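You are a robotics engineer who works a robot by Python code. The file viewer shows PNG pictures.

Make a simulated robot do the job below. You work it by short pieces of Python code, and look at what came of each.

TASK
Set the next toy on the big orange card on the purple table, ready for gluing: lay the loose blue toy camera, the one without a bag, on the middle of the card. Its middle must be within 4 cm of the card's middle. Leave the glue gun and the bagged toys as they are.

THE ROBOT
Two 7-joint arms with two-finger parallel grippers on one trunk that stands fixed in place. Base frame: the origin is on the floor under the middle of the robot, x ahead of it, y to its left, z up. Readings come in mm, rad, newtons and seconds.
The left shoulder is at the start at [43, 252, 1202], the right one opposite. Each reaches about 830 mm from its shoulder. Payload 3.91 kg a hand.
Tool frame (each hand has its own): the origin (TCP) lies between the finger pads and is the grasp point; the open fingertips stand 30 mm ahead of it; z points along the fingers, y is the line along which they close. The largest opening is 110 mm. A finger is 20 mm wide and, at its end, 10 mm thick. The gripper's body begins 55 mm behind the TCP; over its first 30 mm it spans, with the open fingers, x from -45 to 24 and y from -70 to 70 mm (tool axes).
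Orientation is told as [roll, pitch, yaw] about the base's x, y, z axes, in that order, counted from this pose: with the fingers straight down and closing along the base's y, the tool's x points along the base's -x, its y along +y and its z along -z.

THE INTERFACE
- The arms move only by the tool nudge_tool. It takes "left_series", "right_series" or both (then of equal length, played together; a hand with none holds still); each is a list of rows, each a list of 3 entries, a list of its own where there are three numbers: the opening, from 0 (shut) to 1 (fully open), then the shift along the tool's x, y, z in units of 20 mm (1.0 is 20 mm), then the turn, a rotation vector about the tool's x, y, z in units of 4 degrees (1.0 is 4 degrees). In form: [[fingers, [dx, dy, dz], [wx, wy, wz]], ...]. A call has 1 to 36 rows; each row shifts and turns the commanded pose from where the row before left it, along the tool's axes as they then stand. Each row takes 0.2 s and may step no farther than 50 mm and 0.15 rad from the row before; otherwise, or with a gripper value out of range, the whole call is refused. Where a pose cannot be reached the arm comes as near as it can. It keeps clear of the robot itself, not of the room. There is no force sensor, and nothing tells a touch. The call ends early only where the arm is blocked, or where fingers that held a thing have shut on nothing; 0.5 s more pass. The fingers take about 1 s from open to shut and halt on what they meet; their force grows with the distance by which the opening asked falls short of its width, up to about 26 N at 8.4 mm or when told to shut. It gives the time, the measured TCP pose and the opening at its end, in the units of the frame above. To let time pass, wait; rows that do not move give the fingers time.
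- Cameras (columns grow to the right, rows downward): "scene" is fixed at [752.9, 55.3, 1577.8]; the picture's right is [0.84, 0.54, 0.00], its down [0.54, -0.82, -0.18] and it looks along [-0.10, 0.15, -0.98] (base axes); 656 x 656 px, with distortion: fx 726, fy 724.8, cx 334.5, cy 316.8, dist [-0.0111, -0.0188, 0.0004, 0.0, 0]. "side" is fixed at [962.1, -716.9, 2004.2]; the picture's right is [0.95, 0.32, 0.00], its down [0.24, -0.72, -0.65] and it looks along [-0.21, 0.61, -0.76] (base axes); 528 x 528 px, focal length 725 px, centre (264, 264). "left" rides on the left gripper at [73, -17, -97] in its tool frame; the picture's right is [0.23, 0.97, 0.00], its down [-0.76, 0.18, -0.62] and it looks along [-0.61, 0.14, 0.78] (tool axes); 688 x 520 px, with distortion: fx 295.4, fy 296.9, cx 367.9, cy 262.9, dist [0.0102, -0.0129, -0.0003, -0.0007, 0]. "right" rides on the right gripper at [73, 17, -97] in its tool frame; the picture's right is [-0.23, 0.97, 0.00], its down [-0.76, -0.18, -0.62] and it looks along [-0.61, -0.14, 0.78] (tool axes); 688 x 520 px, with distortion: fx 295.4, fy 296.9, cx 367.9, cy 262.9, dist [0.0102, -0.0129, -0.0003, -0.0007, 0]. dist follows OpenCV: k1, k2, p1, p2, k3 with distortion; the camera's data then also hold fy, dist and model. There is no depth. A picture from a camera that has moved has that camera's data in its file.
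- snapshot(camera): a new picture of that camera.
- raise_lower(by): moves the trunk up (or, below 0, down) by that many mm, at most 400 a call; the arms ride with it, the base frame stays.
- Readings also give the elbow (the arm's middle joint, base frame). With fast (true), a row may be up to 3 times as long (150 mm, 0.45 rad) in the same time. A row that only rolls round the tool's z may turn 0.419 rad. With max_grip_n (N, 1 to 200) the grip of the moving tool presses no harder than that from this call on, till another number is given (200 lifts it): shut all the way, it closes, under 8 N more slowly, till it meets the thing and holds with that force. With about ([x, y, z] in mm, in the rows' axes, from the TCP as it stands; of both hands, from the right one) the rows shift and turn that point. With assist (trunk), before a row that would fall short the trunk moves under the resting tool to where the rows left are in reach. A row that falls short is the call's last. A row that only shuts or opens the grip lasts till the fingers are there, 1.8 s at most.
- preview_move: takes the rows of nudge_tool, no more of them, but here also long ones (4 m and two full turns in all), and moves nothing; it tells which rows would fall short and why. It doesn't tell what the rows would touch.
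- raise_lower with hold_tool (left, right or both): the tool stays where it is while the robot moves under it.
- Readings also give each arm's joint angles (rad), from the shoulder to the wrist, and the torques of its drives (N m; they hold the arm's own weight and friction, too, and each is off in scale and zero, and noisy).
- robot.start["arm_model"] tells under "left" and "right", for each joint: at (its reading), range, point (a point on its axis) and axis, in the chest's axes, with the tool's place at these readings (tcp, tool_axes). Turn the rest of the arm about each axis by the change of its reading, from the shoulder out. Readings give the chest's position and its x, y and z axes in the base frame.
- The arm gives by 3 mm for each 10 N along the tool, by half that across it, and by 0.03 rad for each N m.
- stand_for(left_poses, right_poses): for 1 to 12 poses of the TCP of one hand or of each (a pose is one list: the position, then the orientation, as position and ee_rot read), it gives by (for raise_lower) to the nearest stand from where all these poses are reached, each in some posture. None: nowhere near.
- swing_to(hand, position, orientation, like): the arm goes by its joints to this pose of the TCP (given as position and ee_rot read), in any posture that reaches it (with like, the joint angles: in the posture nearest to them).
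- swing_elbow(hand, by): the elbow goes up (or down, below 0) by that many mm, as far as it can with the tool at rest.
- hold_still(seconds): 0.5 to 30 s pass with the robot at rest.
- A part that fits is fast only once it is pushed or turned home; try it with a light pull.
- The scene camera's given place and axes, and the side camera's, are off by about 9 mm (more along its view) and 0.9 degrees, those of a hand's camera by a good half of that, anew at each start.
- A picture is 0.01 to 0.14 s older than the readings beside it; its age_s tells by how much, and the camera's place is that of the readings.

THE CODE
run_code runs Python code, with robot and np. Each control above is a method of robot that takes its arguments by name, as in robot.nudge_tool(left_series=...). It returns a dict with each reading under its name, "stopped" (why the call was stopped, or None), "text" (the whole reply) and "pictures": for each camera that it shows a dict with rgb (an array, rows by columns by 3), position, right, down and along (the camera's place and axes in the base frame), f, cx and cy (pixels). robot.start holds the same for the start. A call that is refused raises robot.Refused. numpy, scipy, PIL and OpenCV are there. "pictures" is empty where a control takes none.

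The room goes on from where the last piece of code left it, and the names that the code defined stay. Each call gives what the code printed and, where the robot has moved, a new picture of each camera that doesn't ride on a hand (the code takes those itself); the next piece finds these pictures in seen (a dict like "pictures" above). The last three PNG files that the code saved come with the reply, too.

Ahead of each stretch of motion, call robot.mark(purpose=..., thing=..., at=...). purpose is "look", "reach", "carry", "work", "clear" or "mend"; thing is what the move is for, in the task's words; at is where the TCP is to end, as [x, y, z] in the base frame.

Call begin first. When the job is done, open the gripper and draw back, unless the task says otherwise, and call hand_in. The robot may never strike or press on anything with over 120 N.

Request:
begin()

```text
The code runs in /workdir/runs/start0.
clock: 0.0
left_position: [437.5, 353.2, 866.4]
left_ee_rot: [0.001, 0.0, -0.001]
left_finger_gap: 109.8
left_joint angles: [0.702, 0.714, -0.321, 1.855, 0.829, -1.916, 0.454]
left_joint torques: [10.89, 8.18, 5.76, 5.6, 0.03, -0.23, -0.06]
left_elbow: [162.9, 466.8, 969.6]
right_position: [525.0, -0.9, 931.9]
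right_ee_rot: [0.001, -0.001, -0.001]
right_finger_gap: 110.3
right_joint angles: [1.606, 0.12, -1.358, 1.274, 1.236, -1.646, 1.112]
right_joint torques: [16.7, -4.02, 8.32, 2.53, -0.07, -0.37, -0.05]
right_elbow: [365.6, -261.4, 1107.3]
trunk travel left (down, up): [-459.0, 56.0]
chest position: [25.5, 0.6, 1209.3]
chest axes: [[0.9444, -0.0002, -0.3288], [0.0002, 1.0, 0.0], [0.3288, -0.0001, 0.9444]]
at 0 s; pictures: scene, side
```

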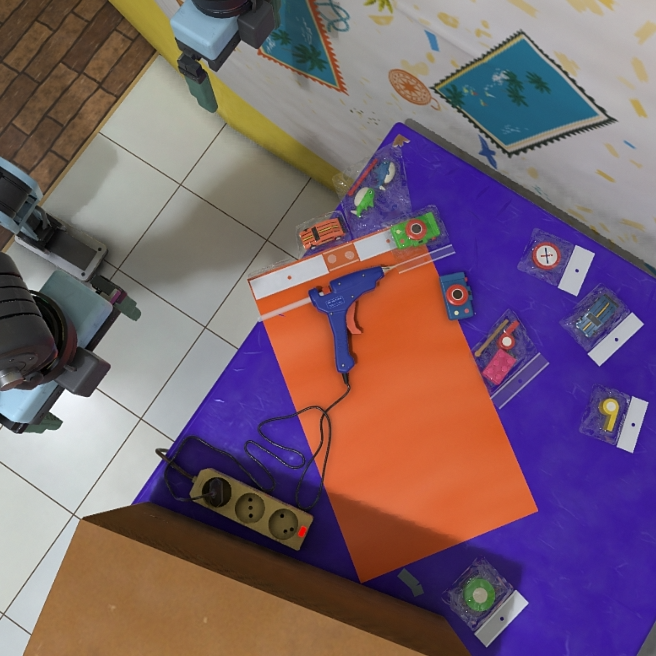

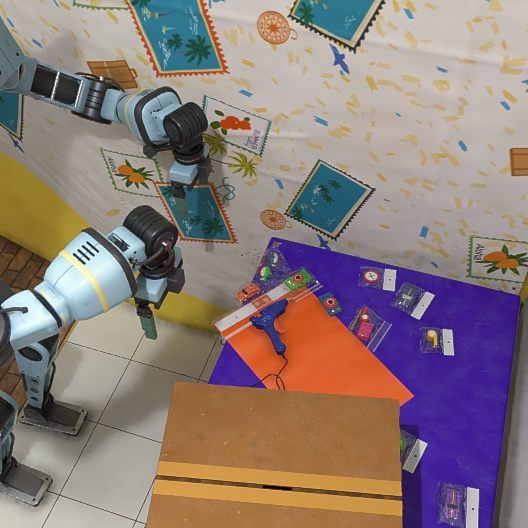

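```python
from PIL import Image
import cv2
print(robot.start.keys())
P=robot.start['pictures']
for k,v in P.items():
    print(k,{a:b for a,b in v.items() if a!='rgb'})
    Image.fromarray(v['rgb']).save(f'{k}0.png')
print(robot.start['arm_model'])
Image.fromarray(P['scene']['rgb']).resize((1312,1312),Image.LANCZOS).save('sc2.png')
Image.fromarray(P['side']['rgb']).crop((190,210,470,490)).resize((1120,1120),Image.LANCZOS).save('sd2.png')
L=robot.snapshot(camera='left');R=robot.snapshot(camera='right')
print(L.keys(), L['text'])
Image.fromarray(np.vstack([L['pictures']['left']['rgb'],R['pictures']['right']['rgb']])).save('h.png')
```

```text
dict_keys(['stopped', 'text', 'clock', 'left_position', 'left_ee_rot', 'left_finger_gap', 'left_joint angles', 'left_joint torques', 'left_elbow', 'right_position', 'right_ee_rot', 'right_finger_gap', 'right_joint angles', 'right_joint torques', 'right_elbow', 'trunk travel left (down, up)', 'chest position', 'chest axes', 'pictures', 'arm_model'])
scene {'position': array([ 752.9,   55.3, 1577.8]), 'right': array([0.8385, 0.5448, 0.    ]), 'down': array([ 0.5355, -0.8242, -0.1841]), 'along': array([-0.1003,  0.1544, -0.9829]), 'f': 726.0, 'cx': 334.5, 'cy': 316.8, 'fy': 724.8, 'dist': array([-0.0111, -0.0188,  0.0004,  0.    ,  0.    ]), 'model': 'radial', 'age_s': 0.101}
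right {'position': array([ 454.1,   17. , 1029.2]), 'right': array([ 0.229 ,  0.9735, -0.0018]), 'down': array([ 0.7621, -0.1781,  0.6224]), 'along': array([ 0.6055, -0.1438, -0.7827]), 'f': 295.4, 'cx': 367.9, 'cy': 262.9, 'fy': 296.9, 'dist': array([ 0.0102, -0.0129, -0.0003, -0.0007,  0.    ]), 'model': 'radial', 'age_s': 0.085}
left {'position': array([364.6, 335.4, 964.5]), 'right': array([-2.267e-01,  9.739e-01,  1.000e-04]), 'down': array([0.7621, 0.1774, 0.6227]), 'along': array([ 0.6064,  0.1413, -0.7825]), 'f': 295.4, 'cx': 367.9, 'cy': 262.9, 'fy': 296.9, 'dist': array([ 0.0102, -0.0129, -0.0003, -0.0007,  0.    ]), 'model': 'radial', 'age_s': 0.095}
side {'position': array([ 962.1, -716.9, 2004.2]), 'right': array([0.9481, 0.3181, 0.    ]), 'down': array([ 0.2428, -0.7235, -0.6462]), 'along': array([-0.2056,  0.6127, -0.7631]), 'f': 725.3, 'cx': 264.0, 'cy': 264.0, 'age_s': 0.104}
{'left': {'at': [0.70127, 0.71419, -0.32114, 1.85511, 0.82851, -1.91637, 0.45379], 'range': [[-1.15192, 2.96706], [-0.40143, 2.56563], [-2.56563, 2.56563], [0.03491, 2.51327], [-2.86234, 2.86234], [-2.00713, 2.00713], [-3.00197, 3.00197]], 'point': [[20.0, 182.0, 0.0], [20.0, 252.0, 0.0], [68.7, 317.4, -57.6], [208.0, 462.8, -178.5], [296.8, 439.1, -132.5], [440.4, 352.9, -7.6], [458.5, 352.9, -59.5]], 'axis': [[0.0, -1.0, 0.0], [0.764, 0.0, 0.6452], [-0.4876, -0.655, 0.5773], [0.1598, -0.717, -0.6785], [-0.6871, 0.4127, -0.598], [-0.4142, -0.8987, -0.1442], [-0.3288, 0.0, 0.9444]], 'slides': [False, False, False, False, False, False, False], 'tcp': [502.8, 352.9, -187.0], 'tool_axes': [[-0.9444, 0.0002, -0.3288], [0.0001, 1.0, 0.0001], [0.3288, 0.0, -0.9444]]}, 'right': {'at': [1.60623, 0.11973, -1.35874, 1.27426, 1.23517, -1.64515, 1.1116], 'range': [[-1.15192, 2.96706], [-0.40143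, 2.56563], [-2.56563, 2.56563], [0.03491, 2.51327], [-2.86234, 2.86234], [-2.00713, 2.00713], [-3.00197, 3.00197]], 'point': [[20.0, -182.0, 0.0], [20.0, -252.0, 0.0], [119.1, -263.9, 3.5], [353.5, -262.7, 18.1], [419.8, -186.8, 38.5], [502.2, -0.2, 83.5], [520.2, -0.2, 31.5]], 'axis': [[0.0, -1.0, 0.0], [0.0354, 0.0, -0.9994], [0.9922, -0.1195, 0.0352], [-0.0598, -0.209, 0.9761], [0.3944, 0.8933, 0.2154], [0.8461, -0.4445, 0.2941], [0.3282, -0.0003, -0.9446]], 'slides': [False, False, False, False, False, False, False], 'tcp': [564.5, -0.2, -96.0], 'tool_axes': [[-0.9446, 0.0014, -0.3282], [0.0015, 1.0, 0.0001], [0.3282, -0.0003, -0.9446]]}}
dict_keys(['stopped', 'text', 'taken', 'pictures']) taken
at 0 s; pictures: sc2.png, sd2.png, h.png
```

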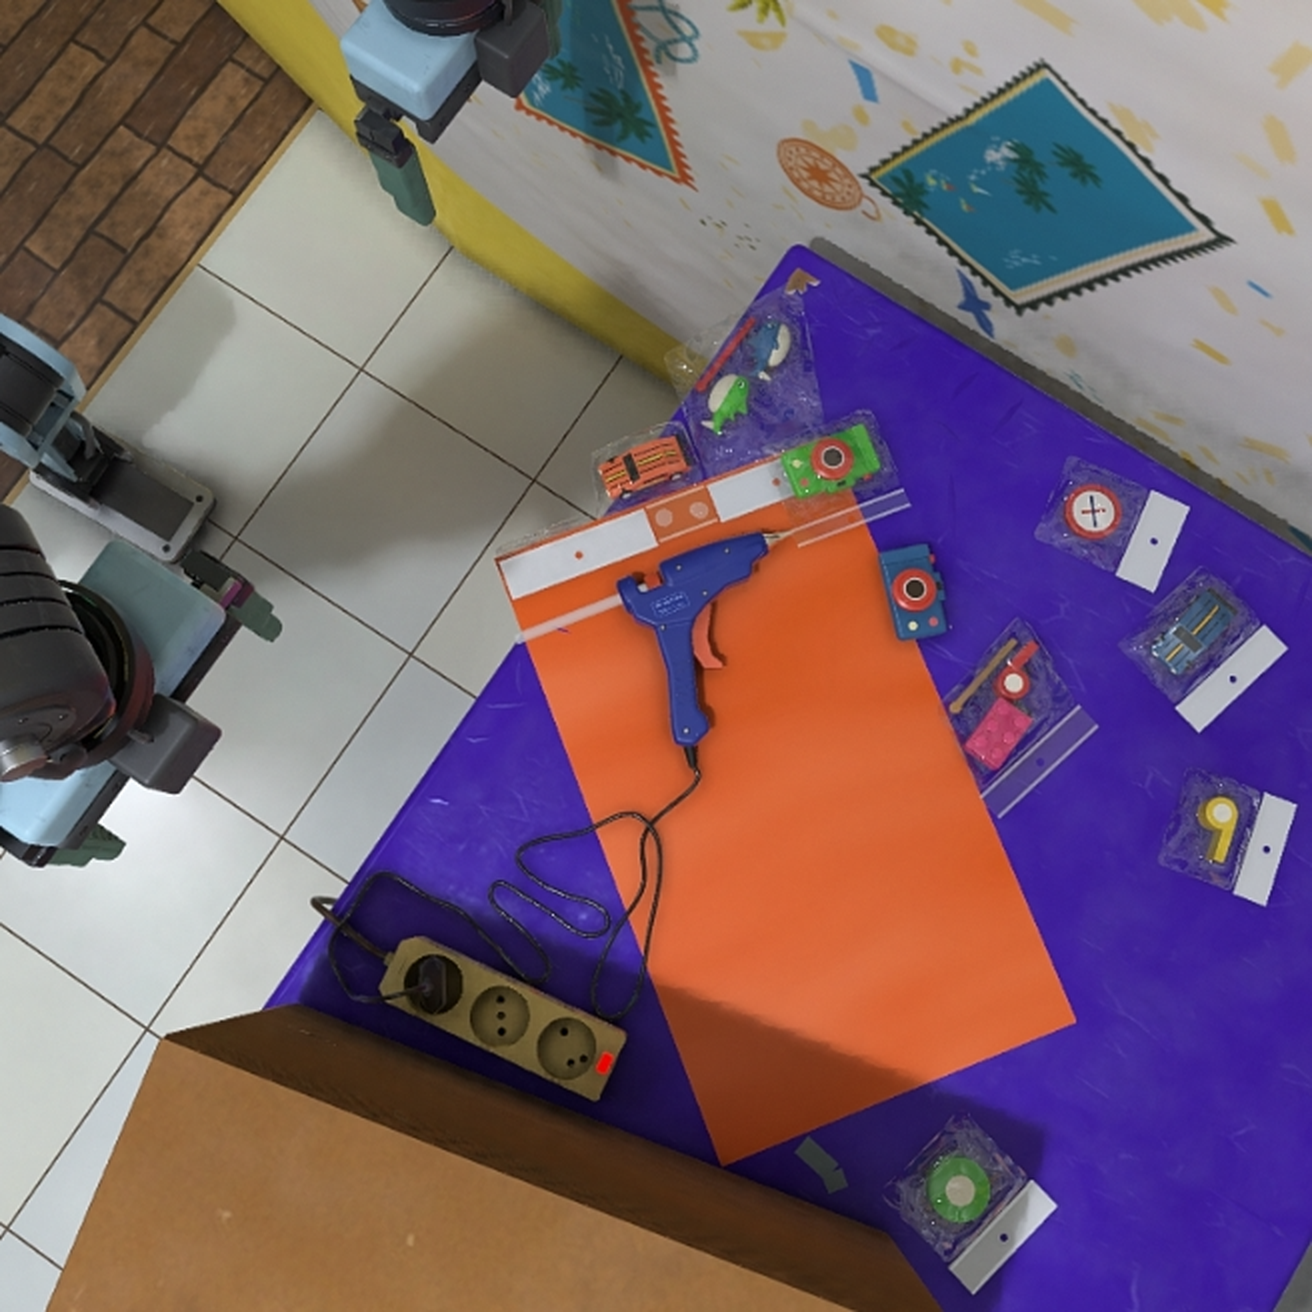

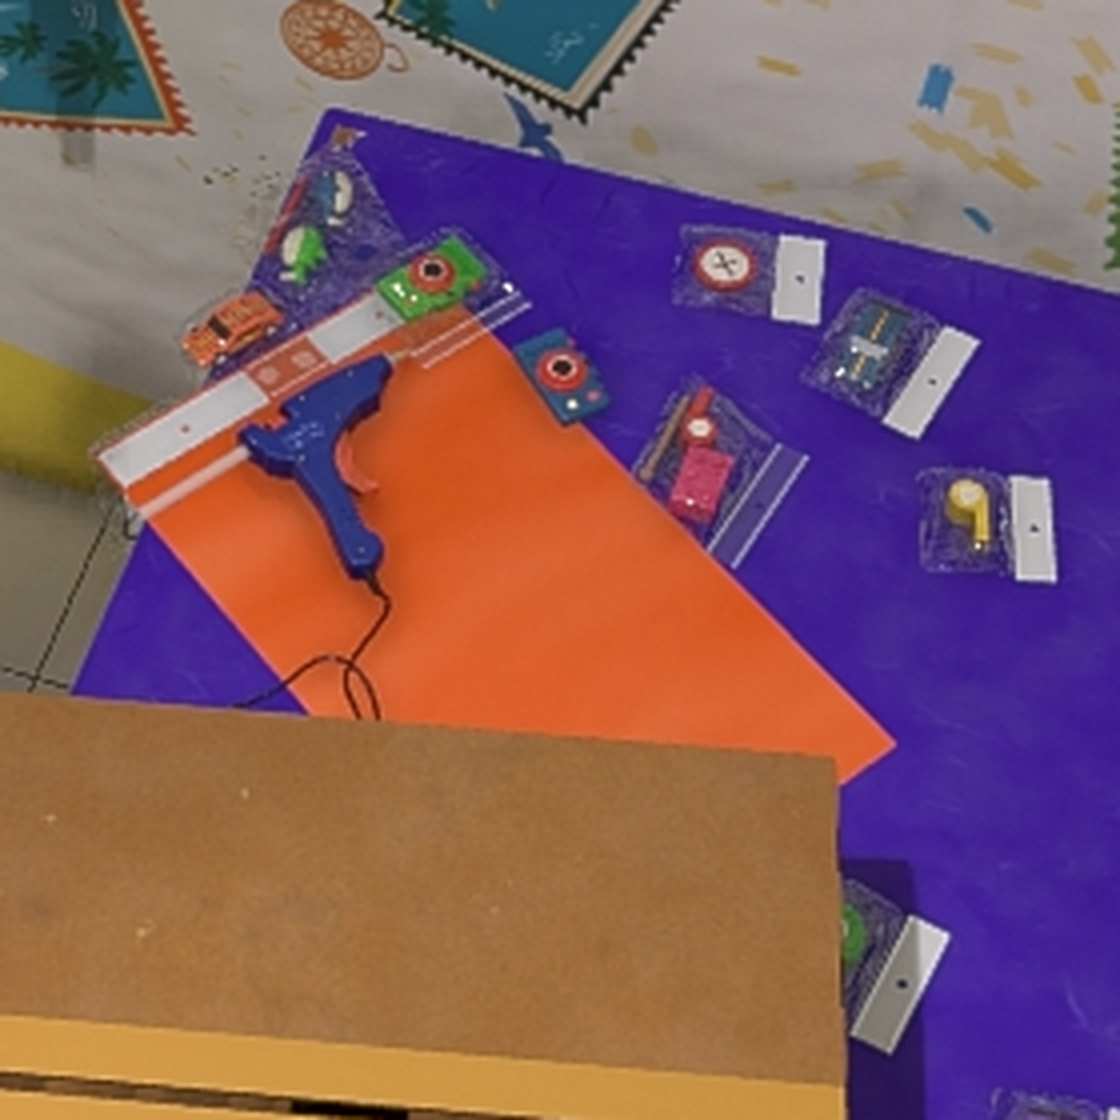

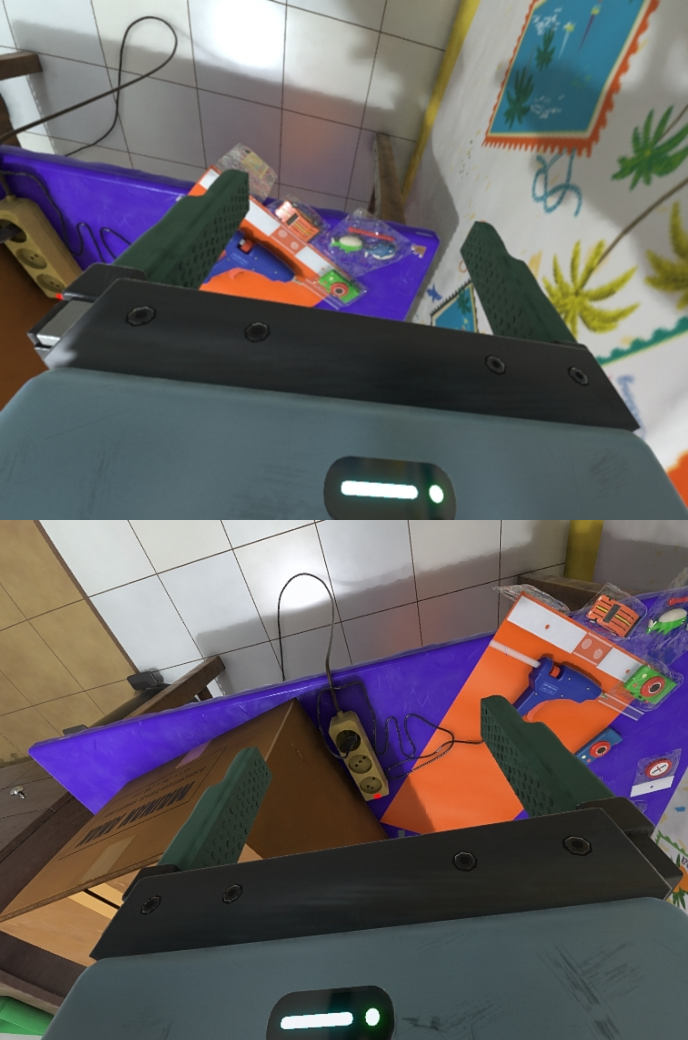

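```python
from scipy.spatial.transform import Rotation as Rot
np.set_printoptions(precision=3,suppress=True)
def Kof(c): return np.array([[c['f'],0,c['cx']],[0,c.get('fy',c['f']),c['cy']],[0,0,1.]])
def Rc(c): return np.array([c['right'],c['down'],c['along']],float)
def ray(c,uv):
    p=cv2.undistortPoints(np.array([[uv]],float),Kof(c),np.array(c.get('dist',np.zeros(5)),float))[0,0]
    d=Rc(c).T@np.array([p[0],p[1],1]);return np.array(c['position'],float),d/np.linalg.norm(d)
def onz(c,uv,z):
    o,d=ray(c,uv);return o+d*(z-o[2])/d[2]
def proj(c,X):
    X=np.atleast_2d(np.array(X,float));q=(X-c['position'])@Rc(c).T
    return cv2.projectPoints(q,np.zeros(3),np.zeros(3),Kof(c),np.array(c.get('dist',np.zeros(5)),float))[0][:,0]
def tri(obs):
    A=np.zeros((3,3));b=np.zeros(3);rs=[ray(c,uv) for c,uv in obs]
    for o,d in rs:
        M=np.eye(3)-np.outer(d,d);A+=M;b+=M@o
    X=np.linalg.solve(A,b)
    return X,[round(float(np.linalg.norm(np.cross(X-o,d))),1) for o,d in rs]
S,D,RH,LH=P['scene'],P['side'],P['right'],P['left']
s=lambda x,y:((x+.5)/2-.5,(y+.5)/2-.5)
d=lambda x,y:(190+(x+.5)/4-.5,210+(y+.5)/4-.5)
pts={'c1':[(S,s(497,560)),(D,d(97,457)),(RH,(523,71))],
'c3':[(S,s(1075,1021)),(D,d(896,744))],
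'c2':[(S,s(724,1165)),(RH,(380,301))],
'lens':[(S,s(914,589)),(D,d(563,368)),(RH,(601,229))],
'glens':[(S,s(832,457)),(D,d(432,270)),(RH,(654,167)),(LH,(339,291))],
'compass':[(S,s(1094,511)),(D,d(724,264)),(RH,(659,247))],
'tcorner':[(S,s(797,243)),(D,d(329,108)),(LH,(438,235))],
'boxfar':[(S,s(944,1311)),(D,d(836,758))],
'boxnear':[(S,s(165,1037)),(D,(175,382))],
'yellow':[(S,s(1221,812)),(D,d(968,494))],
}
for k,v in pts.items(): print(k,*tri(v),tri(v[:2])[0])
def crop(c,box,sc,name):
    im=Image.fromarray(c['rgb']).crop(box);im=im.resize((im.width*sc,im.height*sc),Image.BICUBIC);im.save(name)
crop(S,(410,250,510,350),10,'a.png');crop(D,(300,275,360,335),16,'b.png');crop(RH,(480,50,688,300),4,'c.png')
```

```text
c1 [533.496 183.945 620.475] [4.1, 3.0, 1.3] [531.737 185.892 616.052]
c3 [1011.971  136.443  627.532] [3.8, 3.8] [1011.971  136.443  627.532]
c2 [869.411 -58.888 619.681] [2.0, 2.0] [869.411 -58.888 619.681]
lens [778.058 318.062 634.64 ] [1.8, 3.5, 2.8] [778.216 316.823 640.328]
glens [684.262 364.26  636.242] [2.0, 2.8, 3.7, 1.3] [683.995 364.3   640.182]
compass [851.2   435.823 621.314] [0.8, 4.3, 3.6] [850.904 430.458 633.828]
tcorner [574.174 495.04  605.715] [2.7, 5.0, 7.6] [576.455 494.738 613.103]
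boxfar [971.845 -27.27  860.544] [11.4, 11.4] [971.845 -27.27  860.544]
boxnear [ 591.288 -124.074  875.502] [3.5, 3.5] [ 591.288 -124.074  875.502]
yellow [1019.902  298.474  644.895] [3.0, 3.0] [1019.902  298.474  644.895]
at 0 s; pictures: a.png, b.png, c.png
```

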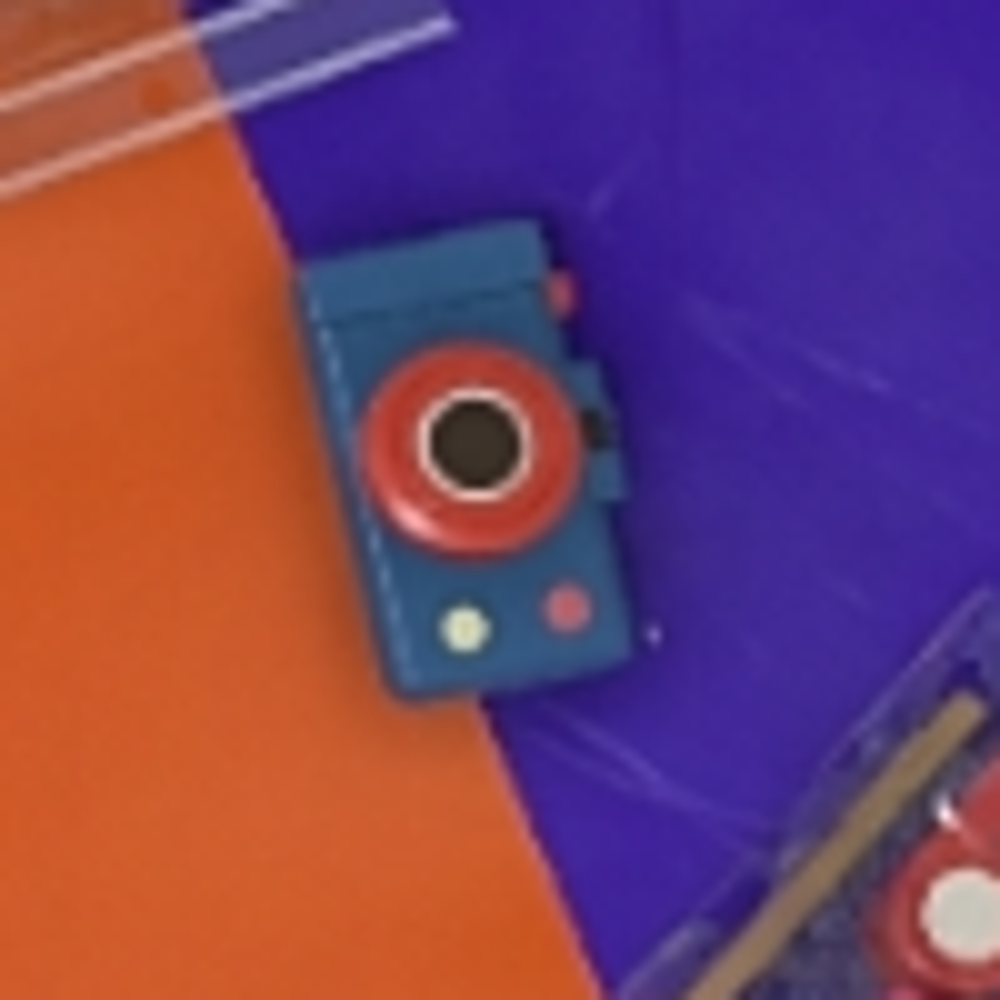

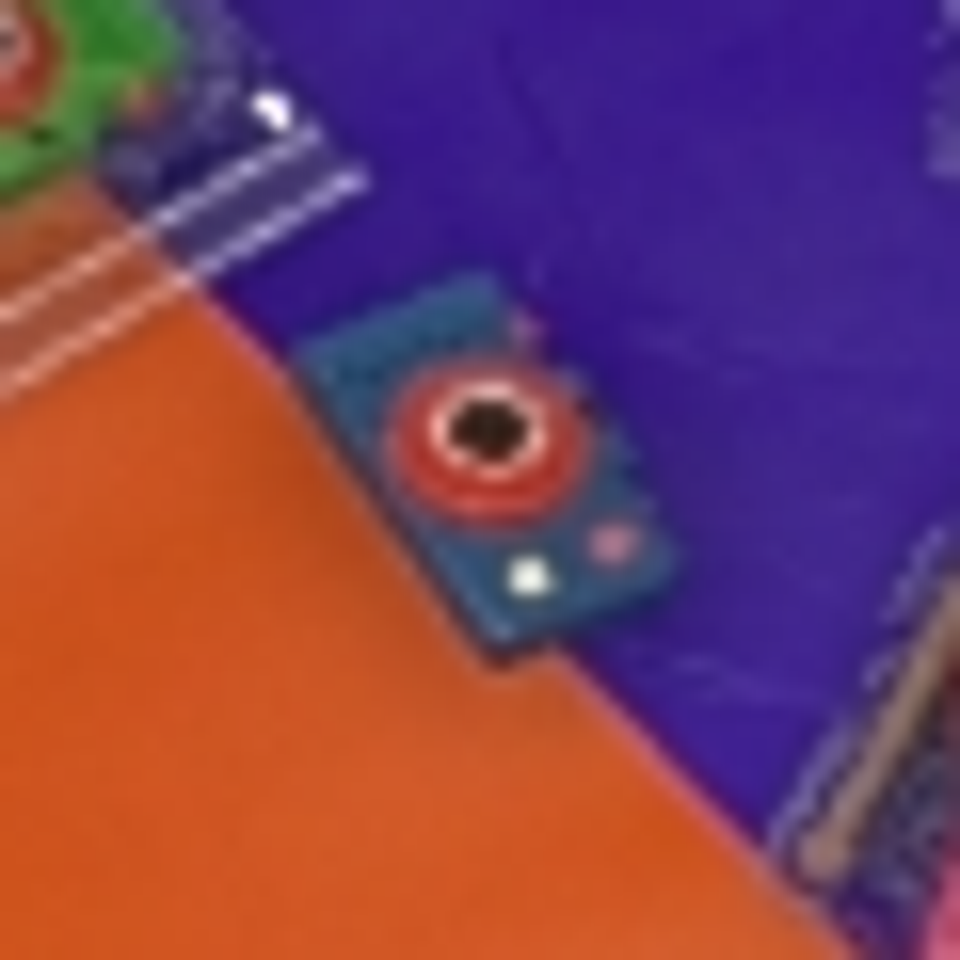

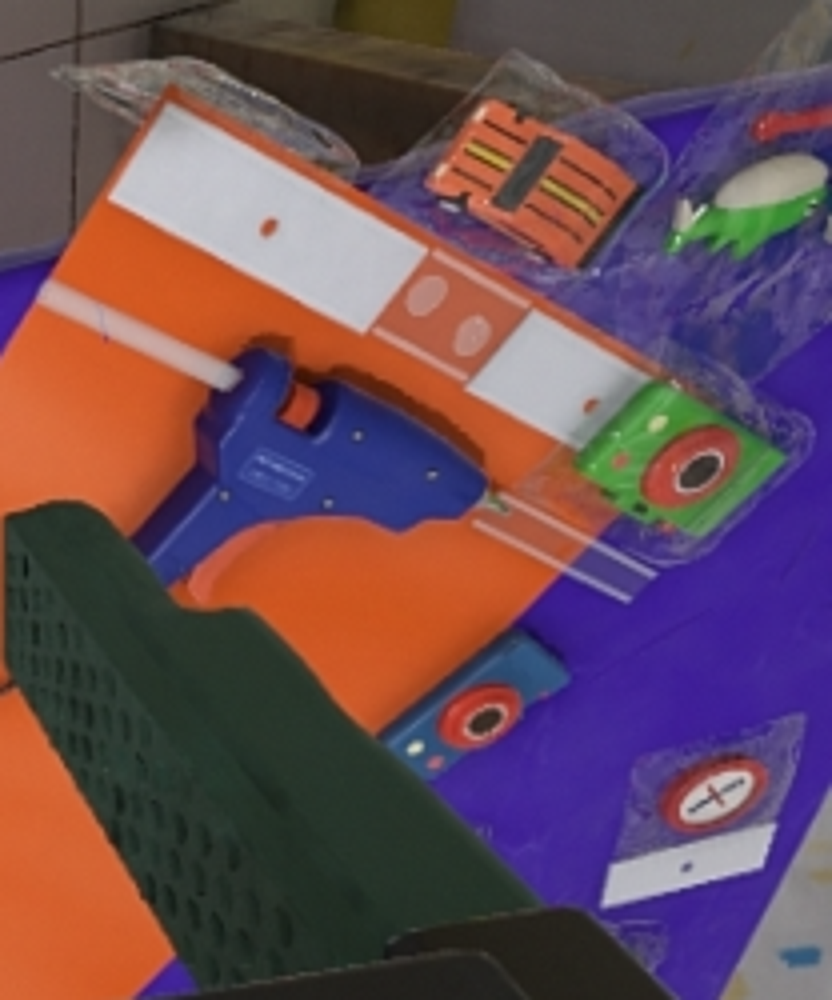

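```python
a=lambda x,y:(410+(x+.5)/10-.5,250+(y+.5)/10-.5)
cs=[onz(S,a(*p),632) for p in [(305,268),(537,218),(636,655),(412,697)]]
print(np.array(cs),np.mean(cs,0))
for i in range(4):
    e=cs[(i+1)%4]-cs[i];print(np.linalg.norm(e),np.degrees(np.arctan2(e[1],e[0])))
cc=[onz(S,s(*p),618) for p in [(497,560),(724,1165),(1075,1021)]]
print(cc,(cc[0]+cc[2])/2,np.linalg.norm(cc[1]-cc[0]),np.linalg.norm(cc[1]-cc[2]))
print('mid px',proj(S,(cc[0]+cc[2])/2)*2)
print('gun butt',onz(S,s(705,735),630),'cord',onz(S,s(700,775),620),onz(S,s(662,860),620),'nozzle',onz(S,s(785,535),630))
print('box top',onz(S,s(165,1037),875),onz(S,s(944,1311),875),onz(D,d(836,758),875),onz(D,(175,382),875))
print('box bot',onz(S,s(300,1005),618),onz(S,s(890,1237),618))
for yaw in [45,-45]:
  for pitch in [0]:
    y=np.radians(yaw)
    print(yaw,robot.stand_for(left_poses=[[778,318,650,0,0,y],[778,318,740,0,0,y],[775,160,650,0,0,y],[775,160,760,0,0,y]]))
    print(yaw,'R',robot.stand_for(right_poses=[[778,318,650,0,0,y],[778,318,740,0,0,y],[775,160,650,0,0,y],[775,160,760,0,0,y]]))
```

```text
[[744.873 327.241 632.   ]
 [767.377 350.116 632.   ]
 [809.317 306.074 632.   ]
 [787.335 285.021 632.   ]] [777.225 317.113 632.   ]
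32.08909793624156 45.469536896478864
60.81658121307391 -46.40023515883771
30.437158233013104 -136.23534684168118
59.87950036870271 135.16439256607305
[array([528.774, 185.255, 618.   ]), array([869.511, -61.11 , 618.   ]), array([1010.926,  135.729,  618.   ])] [769.85  160.492 618.   ] 420.472666320761 242.3713388876353
mid px [[777.399 783.524]]
gun butt [712.42  160.342 630.   ] cord [723.58 137.35 620.  ] [732.852  77.203 620.   ] nozzle [684.322 303.508 630.   ]
box top [ 587.606 -124.817  875.   ] [956.497 -29.122 875.   ] [982.056 -30.611 875.   ] [ 594.768 -123.89   875.   ]
box bot [ 588.15  -126.981  618.   ] [979.901 -40.953 618.   ]
45 {'stopped': None, 'text': 'by: None', 'by': None, 'pictures': {}}
45 R {'stopped': None, 'text': 'by: None', 'by': None, 'pictures': {}}
-45 {'stopped': None, 'text': 'by: None', 'by': None, 'pictures': {}}
-45 R {'stopped': None, 'text': 'by: None', 'by': None, 'pictures': {}}
at 0 s; pictures: scene, side
```

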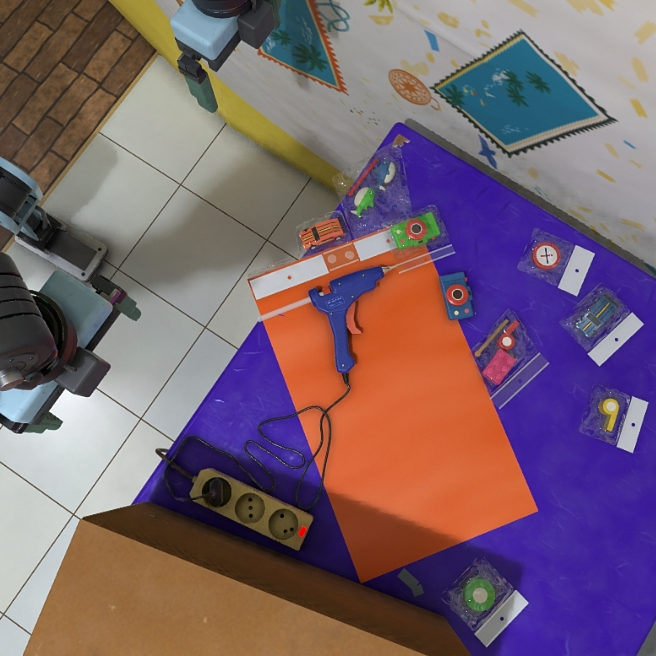

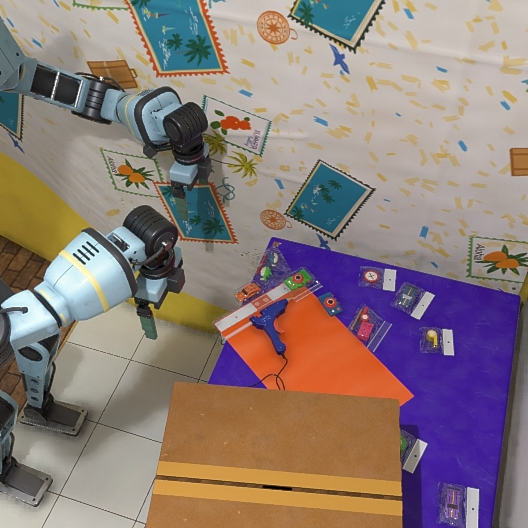

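```python
R0=np.diag([-1.,1,-1])
def Rof(rpy): return Rot.from_euler('xyz',rpy).as_matrix()@R0
def rpyof(R): return Rot.from_matrix(R@R0.T).as_euler('xyz')
for yaw in [-45,45]:
  for pitch in [-10,-15,-20,-25,-30,-35,-45]:
    o=[0,np.radians(pitch),np.radians(yaw)]
    out=[]
    for ps in ([[778,318,645]],[[772,160,645]],[[778,318,645],[770,318,700],[772,160,645],[765,160,700]]):
        out.append(robot.stand_for(left_poses=[p+o for p in ps])['by'])
    print(yaw,pitch,Rof(o)[:,2],out)
```

```text
-45 -10 [ 0.123 -0.123 -0.985] [None, -400.0, None]
-45 -15 [ 0.183 -0.183 -0.966] [-400.0, -400.0, -400.0]
-45 -20 [ 0.242 -0.242 -0.94 ] [-400.0, -400.0, -400.0]
-45 -25 [ 0.299 -0.299 -0.906] [-400.0, -400.0, -400.0]
-45 -30 [ 0.354 -0.354 -0.866] [-400.0, -400.0, -400.0]
-45 -35 [ 0.406 -0.406 -0.819] [-400.0, -400.0, -400.0]
-45 -45 [ 0.5   -0.5   -0.707] [-400.0, -400.0, -400.0]
45 -10 [ 0.123  0.123 -0.985] [None, None, None]
45 -15 [ 0.183  0.183 -0.966] [-400.0, -400.0, -400.0]
45 -20 [ 0.242  0.242 -0.94 ] [-400.0, -400.0, -400.0]
45 -25 [ 0.299  0.299 -0.906] [-400.0, -400.0, -400.0]
45 -30 [ 0.354  0.354 -0.866] [-400.0, -400.0, -400.0]
45 -35 [ 0.406  0.406 -0.819] [-400.0, -400.0, -400.0]
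45 -45 [ 0.5    0.5   -0.707] [-400.0, -400.0, -400.0]
at 0 s; pictures: scene, side
```

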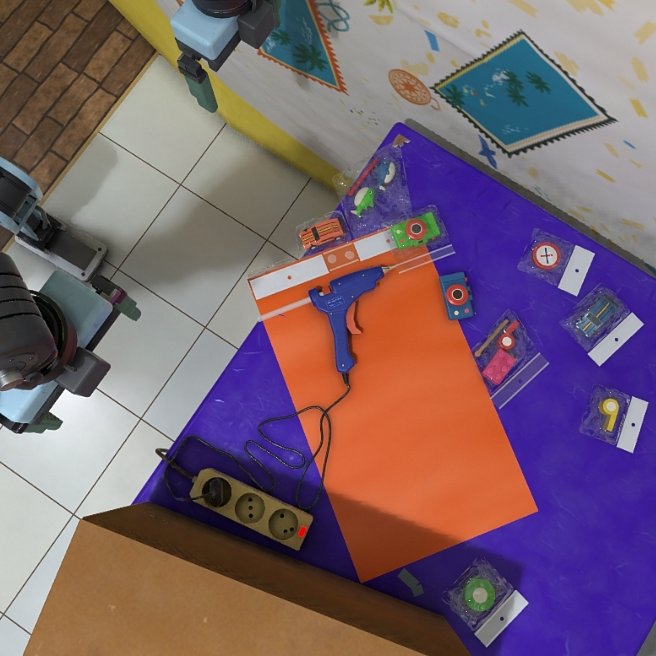

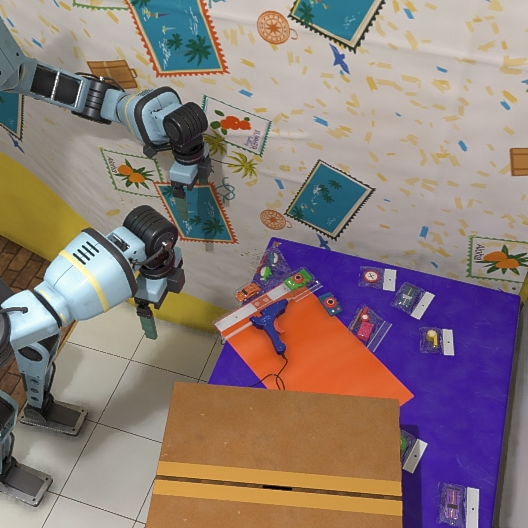

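```python
print('wall base',[onz(S,s(*p),0) for p in [(316,108),(450,248),(675,392)]])
print('stamp',tri([(S,s(1232,240)),(D,(376,180))]),tri([(S,s(1024,311)),(D,d(583,121))]),tri([(S,s(862,177)),(D,(285,213))]),tri([(S,s(694,188)),(D,d(190,133)),(LH,(586,155))]))
print('table edge',[onz(S,s(*p),618) for p in [(265,1005),(520,645),(790,247)]])
for x in [560,600,640,660,680,700,720,740,760,780,800,820,840,860]:
    o=[0,np.radians(-30),np.radians(-45)]
    o2=[0,np.radians(-30),np.radians(45)]
    print(x,robot.stand_for(left_poses=[[x,318,645]+o])['by'],robot.stand_for(left_poses=[[x,318,645]+o2])['by'])
def rowto(p0,R0_,p1,R1,g):
    return [float(g),(R0_.T@(np.array(p1,float)-p0)/20).tolist(),(np.degrees(Rot.from_matrix(R0_.T@R1).as_rotvec())/4).tolist()]
st=robot.start
pL=np.array(st['left_position']);RL=Rof(st['left_ee_rot'])
print(robot.preview_move(left_series=[rowto(pL,RL,[770,325,645],Rof(o),.6)])['text'])
print(robot.preview_move(left_series=[rowto(pL,RL,[770,310,645],Rof(o2),.6)])['text'])
```

```text
wall base [array([-108.604,  609.119,    0.   ]), array([127.566, 548.337,   0.   ]), array([443.676, 542.803,   0.   ])]
stamp (array([816.003, 502.308, 876.19 ]), [3.7, 3.7]) (array([736.715, 539.588, 609.952]), [1.0, 1.0]) (array([598.419, 533.703, 670.011]), [0.8, 0.8]) (array([450.083, 573.515, 527.838]), [42.8, 44.8, 86.9])
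table edge [array([ 569.268, -139.303,  618.   ]), array([574.824, 145.114, 618.   ]), array([574.218, 487.105, 618.   ])]
560 -200.0 -100.0
600 -200.0 -200.0
640 -300.0 -300.0
660 -300.0 -300.0
680 -400.0 -300.0
700 -400.0 -400.0
720 -400.0 -400.0
740 -400.0 -400.0
760 -400.0 -400.0
780 -400.0 -400.0
800 -400.0 -400.0
820 None -400.0
840 None None
860 None None
left hand would fall short: row 1 (row 1: the arm is stretched; short by 145.0 mm and 0.332 rad; the last pose is in reach with the trunk moved by -350.0 mm; with assist the robot looks for a place from which the rows are in reach)
left hand would fall short: row 1 (row 1: the arm is stretched; short by 133.0 mm and 0.314 rad; the last pose is in reach with the trunk moved by -300.0 mm; with assist the robot looks for a place from which the rows are in reach)
at 0 s; pictures: scene, side
```

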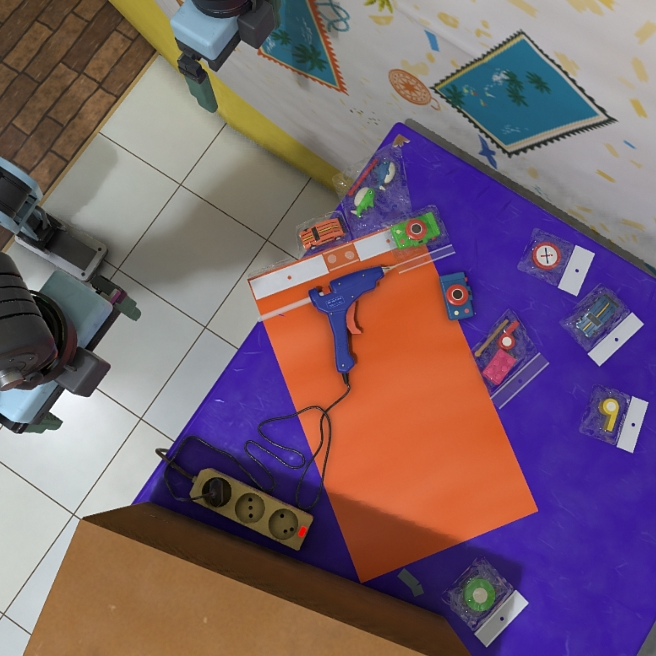

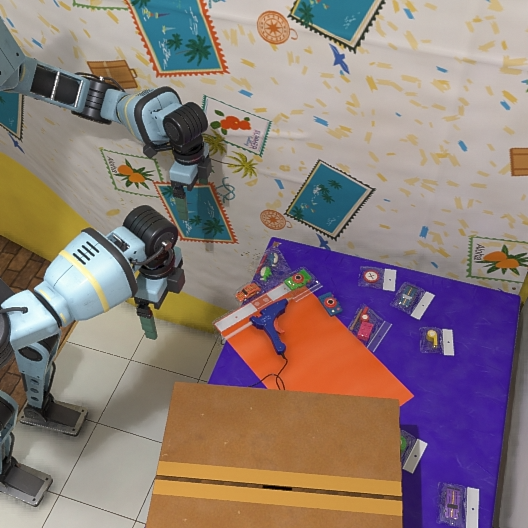

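```python
print(tri([(S,s(694,188)),(D,d(190,133)),(LH,(484,145))]), tri([(D,(216,184)),(LH,(587,155))]))
from scipy.spatial.transform import Slerp
from scipy.interpolate import BPoly
def path(st,ctrl,R1,g0,g1,n):
    p=np.array(st['left_position'],float);R=Rof(st['left_ee_rot'])
    B=BPoly(np.array([p]+[np.array(c,float) for c in ctrl])[:,None,:],[0,1])
    sl=Slerp([0,1],Rot.from_matrix([R,R1]));rows=[]
    for i in range(1,n+1):
        t=i/n;u=t*t*(3-2*t)
        q=B(u);Rq=sl(min(u,1)).as_matrix()
        rows.append(rowto(p,R,q,Rq,g0+(g1-g0)*u));p,R=q,Rq
    return rows
Rd=lambda pitch,yaw:Rof([0,np.radians(pitch),np.radians(yaw)])
rows=path(st,[[680,325,930]],Rd(-25,-30),1,.56,12)
print(robot.preview_move(left_series=rows))
```

```text
(array([461.337, 540.039, 500.854]), [0.9, 0.5, 0.5]) (array([406.922, 544.592, 702.642]), [1.3, 1.3])
{'stopped': None, 'text': 'every row is in reach', 'every row is in reach': '', 'pictures': {}}
at 0 s; pictures: scene, side
```

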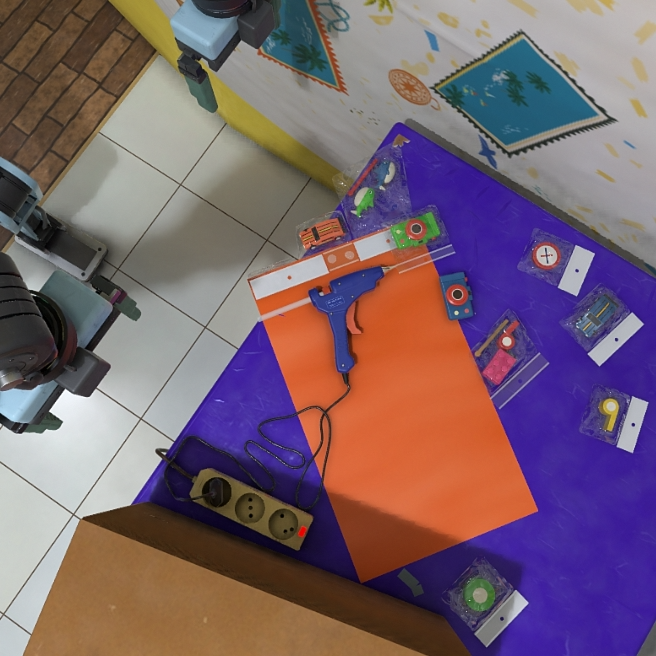

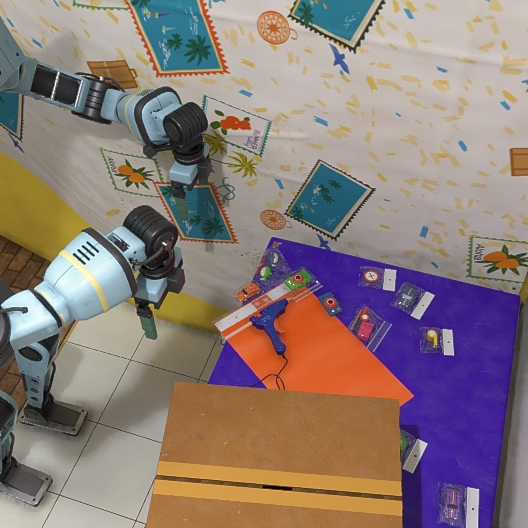

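```python
robot.mark(purpose='reach',thing='loose blue toy camera',at=[680,325,930])
st=robot.nudge_tool(left_series=rows);print(st['text'])
views=[(robot.start,LH)]
def look(name):
    c=robot.snapshot(camera='left')['pictures']['left'];views.append((st,c))
    Image.fromarray(c['rgb']).resize((1376,1040),Image.BICUBIC).save(name);return c
L1=look('l1.png')
```

```text
clock: 1.2
left_position: [460.3, 348.5, 872.8]
left_ee_rot: [-0.012, -0.032, -0.049]
left_finger_gap: 97.0
left_joint angles: [0.801, 0.764, -0.438, 1.796, 0.897, -1.824, 0.442]
left_joint torques: [10.96, 8.54, 6.62, 5.52, 0.06, -0.17, -0.03]
left_elbow: [180.2, 473.4, 994.4]
right_position: [525.3, -0.3, 932.1]
right_ee_rot: [0.001, -0.001, -0.001]
right_finger_gap: 110.3
right_joint angles: [1.604, 0.12, -1.36, 1.274, 1.234, -1.644, 1.112]
right_joint torques: [16.31, -3.12, 8.1, 2.88, -0.13, -0.28, 0.04]
right_elbow: [366.6, -261.7, 1108.6]
left joints allow a turn about the tool's z of: [3.665, -2.793]
trunk travel left (down, up): [-459.0, 56.0]
chest position: [24.0, -0.7, 1208.7]
chest axes: [[0.9446, 0.0003, -0.3281], [0.0, 1.0, 0.0008], [0.3281, -0.0008, 0.9446]]
stopped in row 4 (left hand): the arm was blocked; the commanded pose is now the measured one
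at 1 s; pictures: scene, side, l1.png
```

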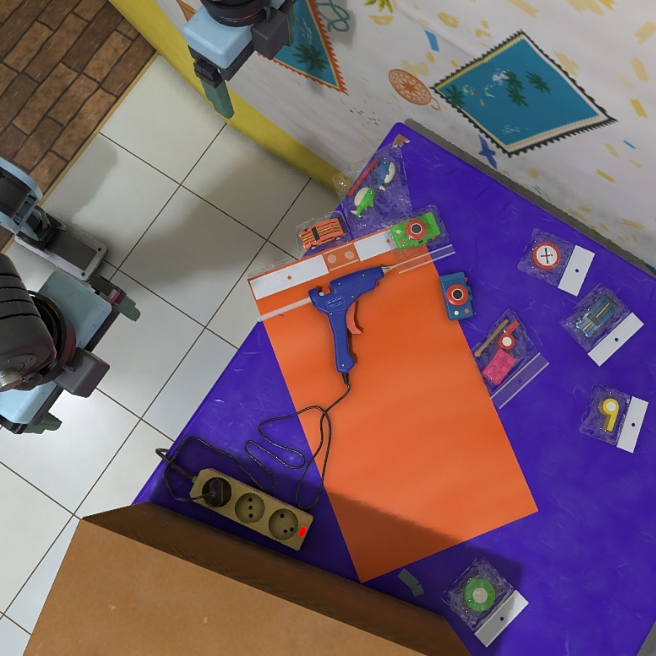

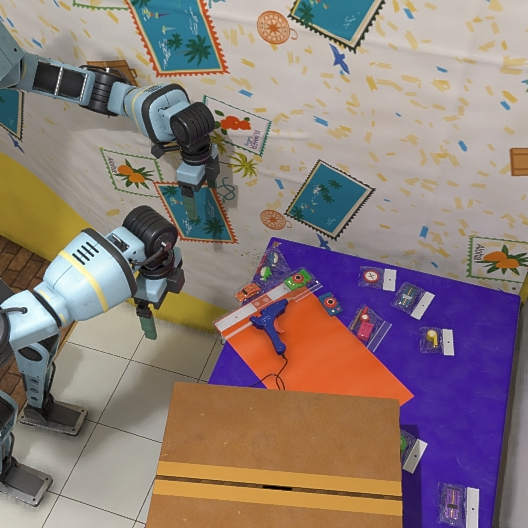

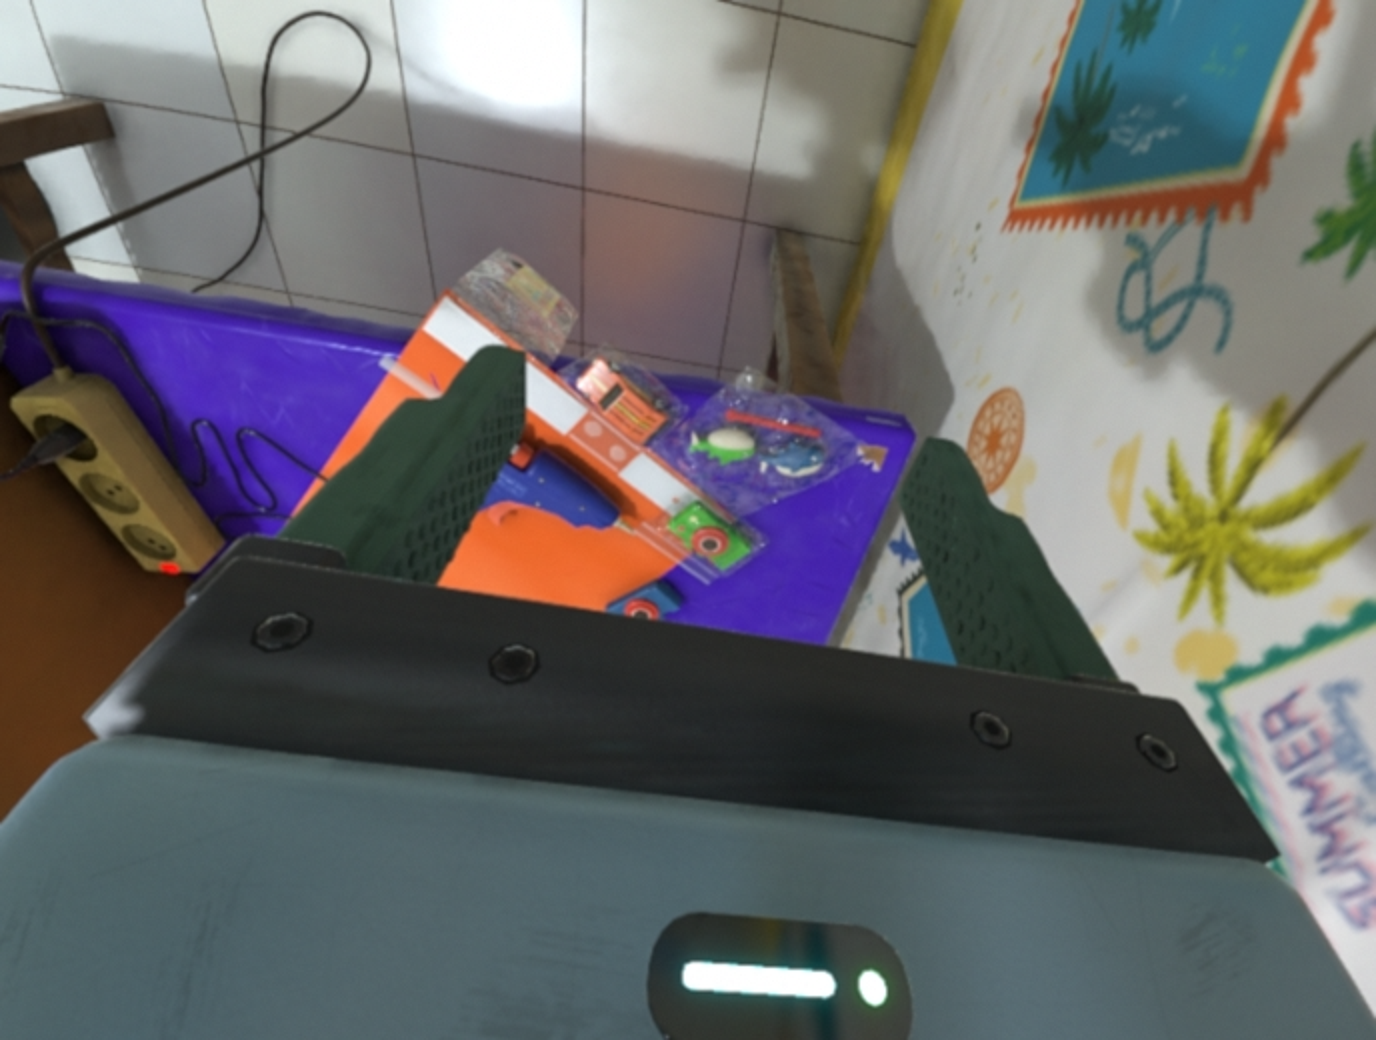

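```python
AM=robot.start['arm_model']
def fk(q,st,hand='left',chest=None):
    m=AM[hand];T=np.eye(4);pts=[];axs=[]
    Cp=np.array(st['chest position']) if chest is None else chest[0]
    CR=np.array(st['chest axes']).T if chest is None else chest[1]
    T[:3,:3]=CR;T[:3,3]=Cp
    for i in range(7):
        p=np.array(m['point'][i]);ax=np.array(m['axis'][i]);ax=ax/np.linalg.norm(ax)
        pts.append(T[:3,:3]@p+T[:3,3]);axs.append(T[:3,:3]@ax)
        Rr=Rot.from_rotvec(ax*(q[i]-m['at'][i])).as_matrix();E=np.eye(4);E[:3,:3]=Rr;E[:3,3]=p-Rr@p;T=T@E
    return T[:3,:3]@m['tcp']+T[:3,3],T[:3,:3]@np.array(m['tool_axes']).T,np.array(pts),np.array(axs)
def jac(q,st,hand='left',chest=None):
    p,R,pts,axs=fk(q,st,hand,chest);return np.vstack([np.cross(axs,p-pts).T/1000,axs.T])
def ik(q,p1,R1,st,hand='left',chest=None):
    q=np.array(q,float)
    for _ in range(30):
        p,R,_,_=fk(q,st,hand,chest);e=np.r_[(p1-p)/1000,Rot.from_matrix(R1@R.T).as_rotvec()]
        if np.linalg.norm(e)<1e-5:break
        q=q+np.linalg.pinv(jac(q,st,hand,chest))@e
    return q
def swivel(pts):
    Sh,E,W=pts[1],pts[3],pts[5];u=(W-Sh)/np.linalg.norm(W-Sh);c=Sh+u*((E-Sh)@u);r=E-c
    dn=np.array([0,0,-1.]);dn-=u*(dn@u);dn/=np.linalg.norm(dn);out=np.cross(u,dn)
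    return np.degrees(np.arctan2(r@out,r@dn)),np.linalg.norm(r),c[1]+np.linalg.norm(r)*np.sqrt(1-u[1]**2),np.linalg.norm(W-Sh)
q0=np.array(robot.start['left_joint angles']);q1=np.array(st['left_joint angles'])
for q,s_ in((q0,robot.start),(q1,st)):
    p,R,pts,_=fk(q,s_);print(p,rpyof(R),pts[[1,3,4,5]],swivel(pts))
p,R,_,_=fk(q1,st)
qq=ik(q0,p,R,st);print(qq,q1,fk(qq,st)[2][3],swivel(fk(qq,st)[2]))
print('right',swivel(fk(st['right_joint angles'],st,'right')[2]))
im=np.hstack([P['side']['rgb'][0:230,0:240],seen['side']['rgb'][0:230,0:240]])
Image.fromarray(im).resize((1440,690),Image.BICUBIC).save('a.png')
print(proj(D,fk(q1,st)[2])*3)
```

```text
[439.226 353.27  867.657] [-0.001 -0.001 -0.   ] [[  44.438  252.596 1202.724]
 [ 163.52   463.33   972.387]
 [ 262.494  439.621  986.71 ]
 [ 439.117  353.414 1057.599]] (np.float64(47.3815326846603), np.float64(237.41129296170854), np.float64(538.2807616884965), np.float64(432.4309981023149))
[460.77  348.773 872.267] [-0.013 -0.034 -0.049] [[  42.892  251.306 1202.34 ]
 [ 179.232  472.511  992.283]
 [ 278.043  446.162 1002.494]
 [ 454.493  351.485 1062.079]] (np.float64(52.2744312282737), np.float64(230.97368658937773), np.float64(530.5878280077626), np.float64(446.23307269975504))
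[ 0.762  0.694 -0.346  1.796  0.823 -1.886  0.387] [ 0.801  0.764 -0.438  1.796  0.897 -1.824  0.442] [177.424 456.556 975.587] (np.float64(46.52586957582464), np.float64(230.9737167289796), np.float64(530.5870972864487), np.float64(446.23206093284614))
right (np.float64(-72.04488115155272), np.float64(165.89728662921894), np.float64(27.52064809603712), np.float64(550.3886811325409))
[[-151.268  220.615]
 [ -87.524  159.074]
 [  40.525  194.48 ]
 [ 315.571  272.583]
 [ 417.276  307.412]
 [ 583.804  368.826]
 [ 591.6    432.569]]
at 1 s; pictures: a.png
```

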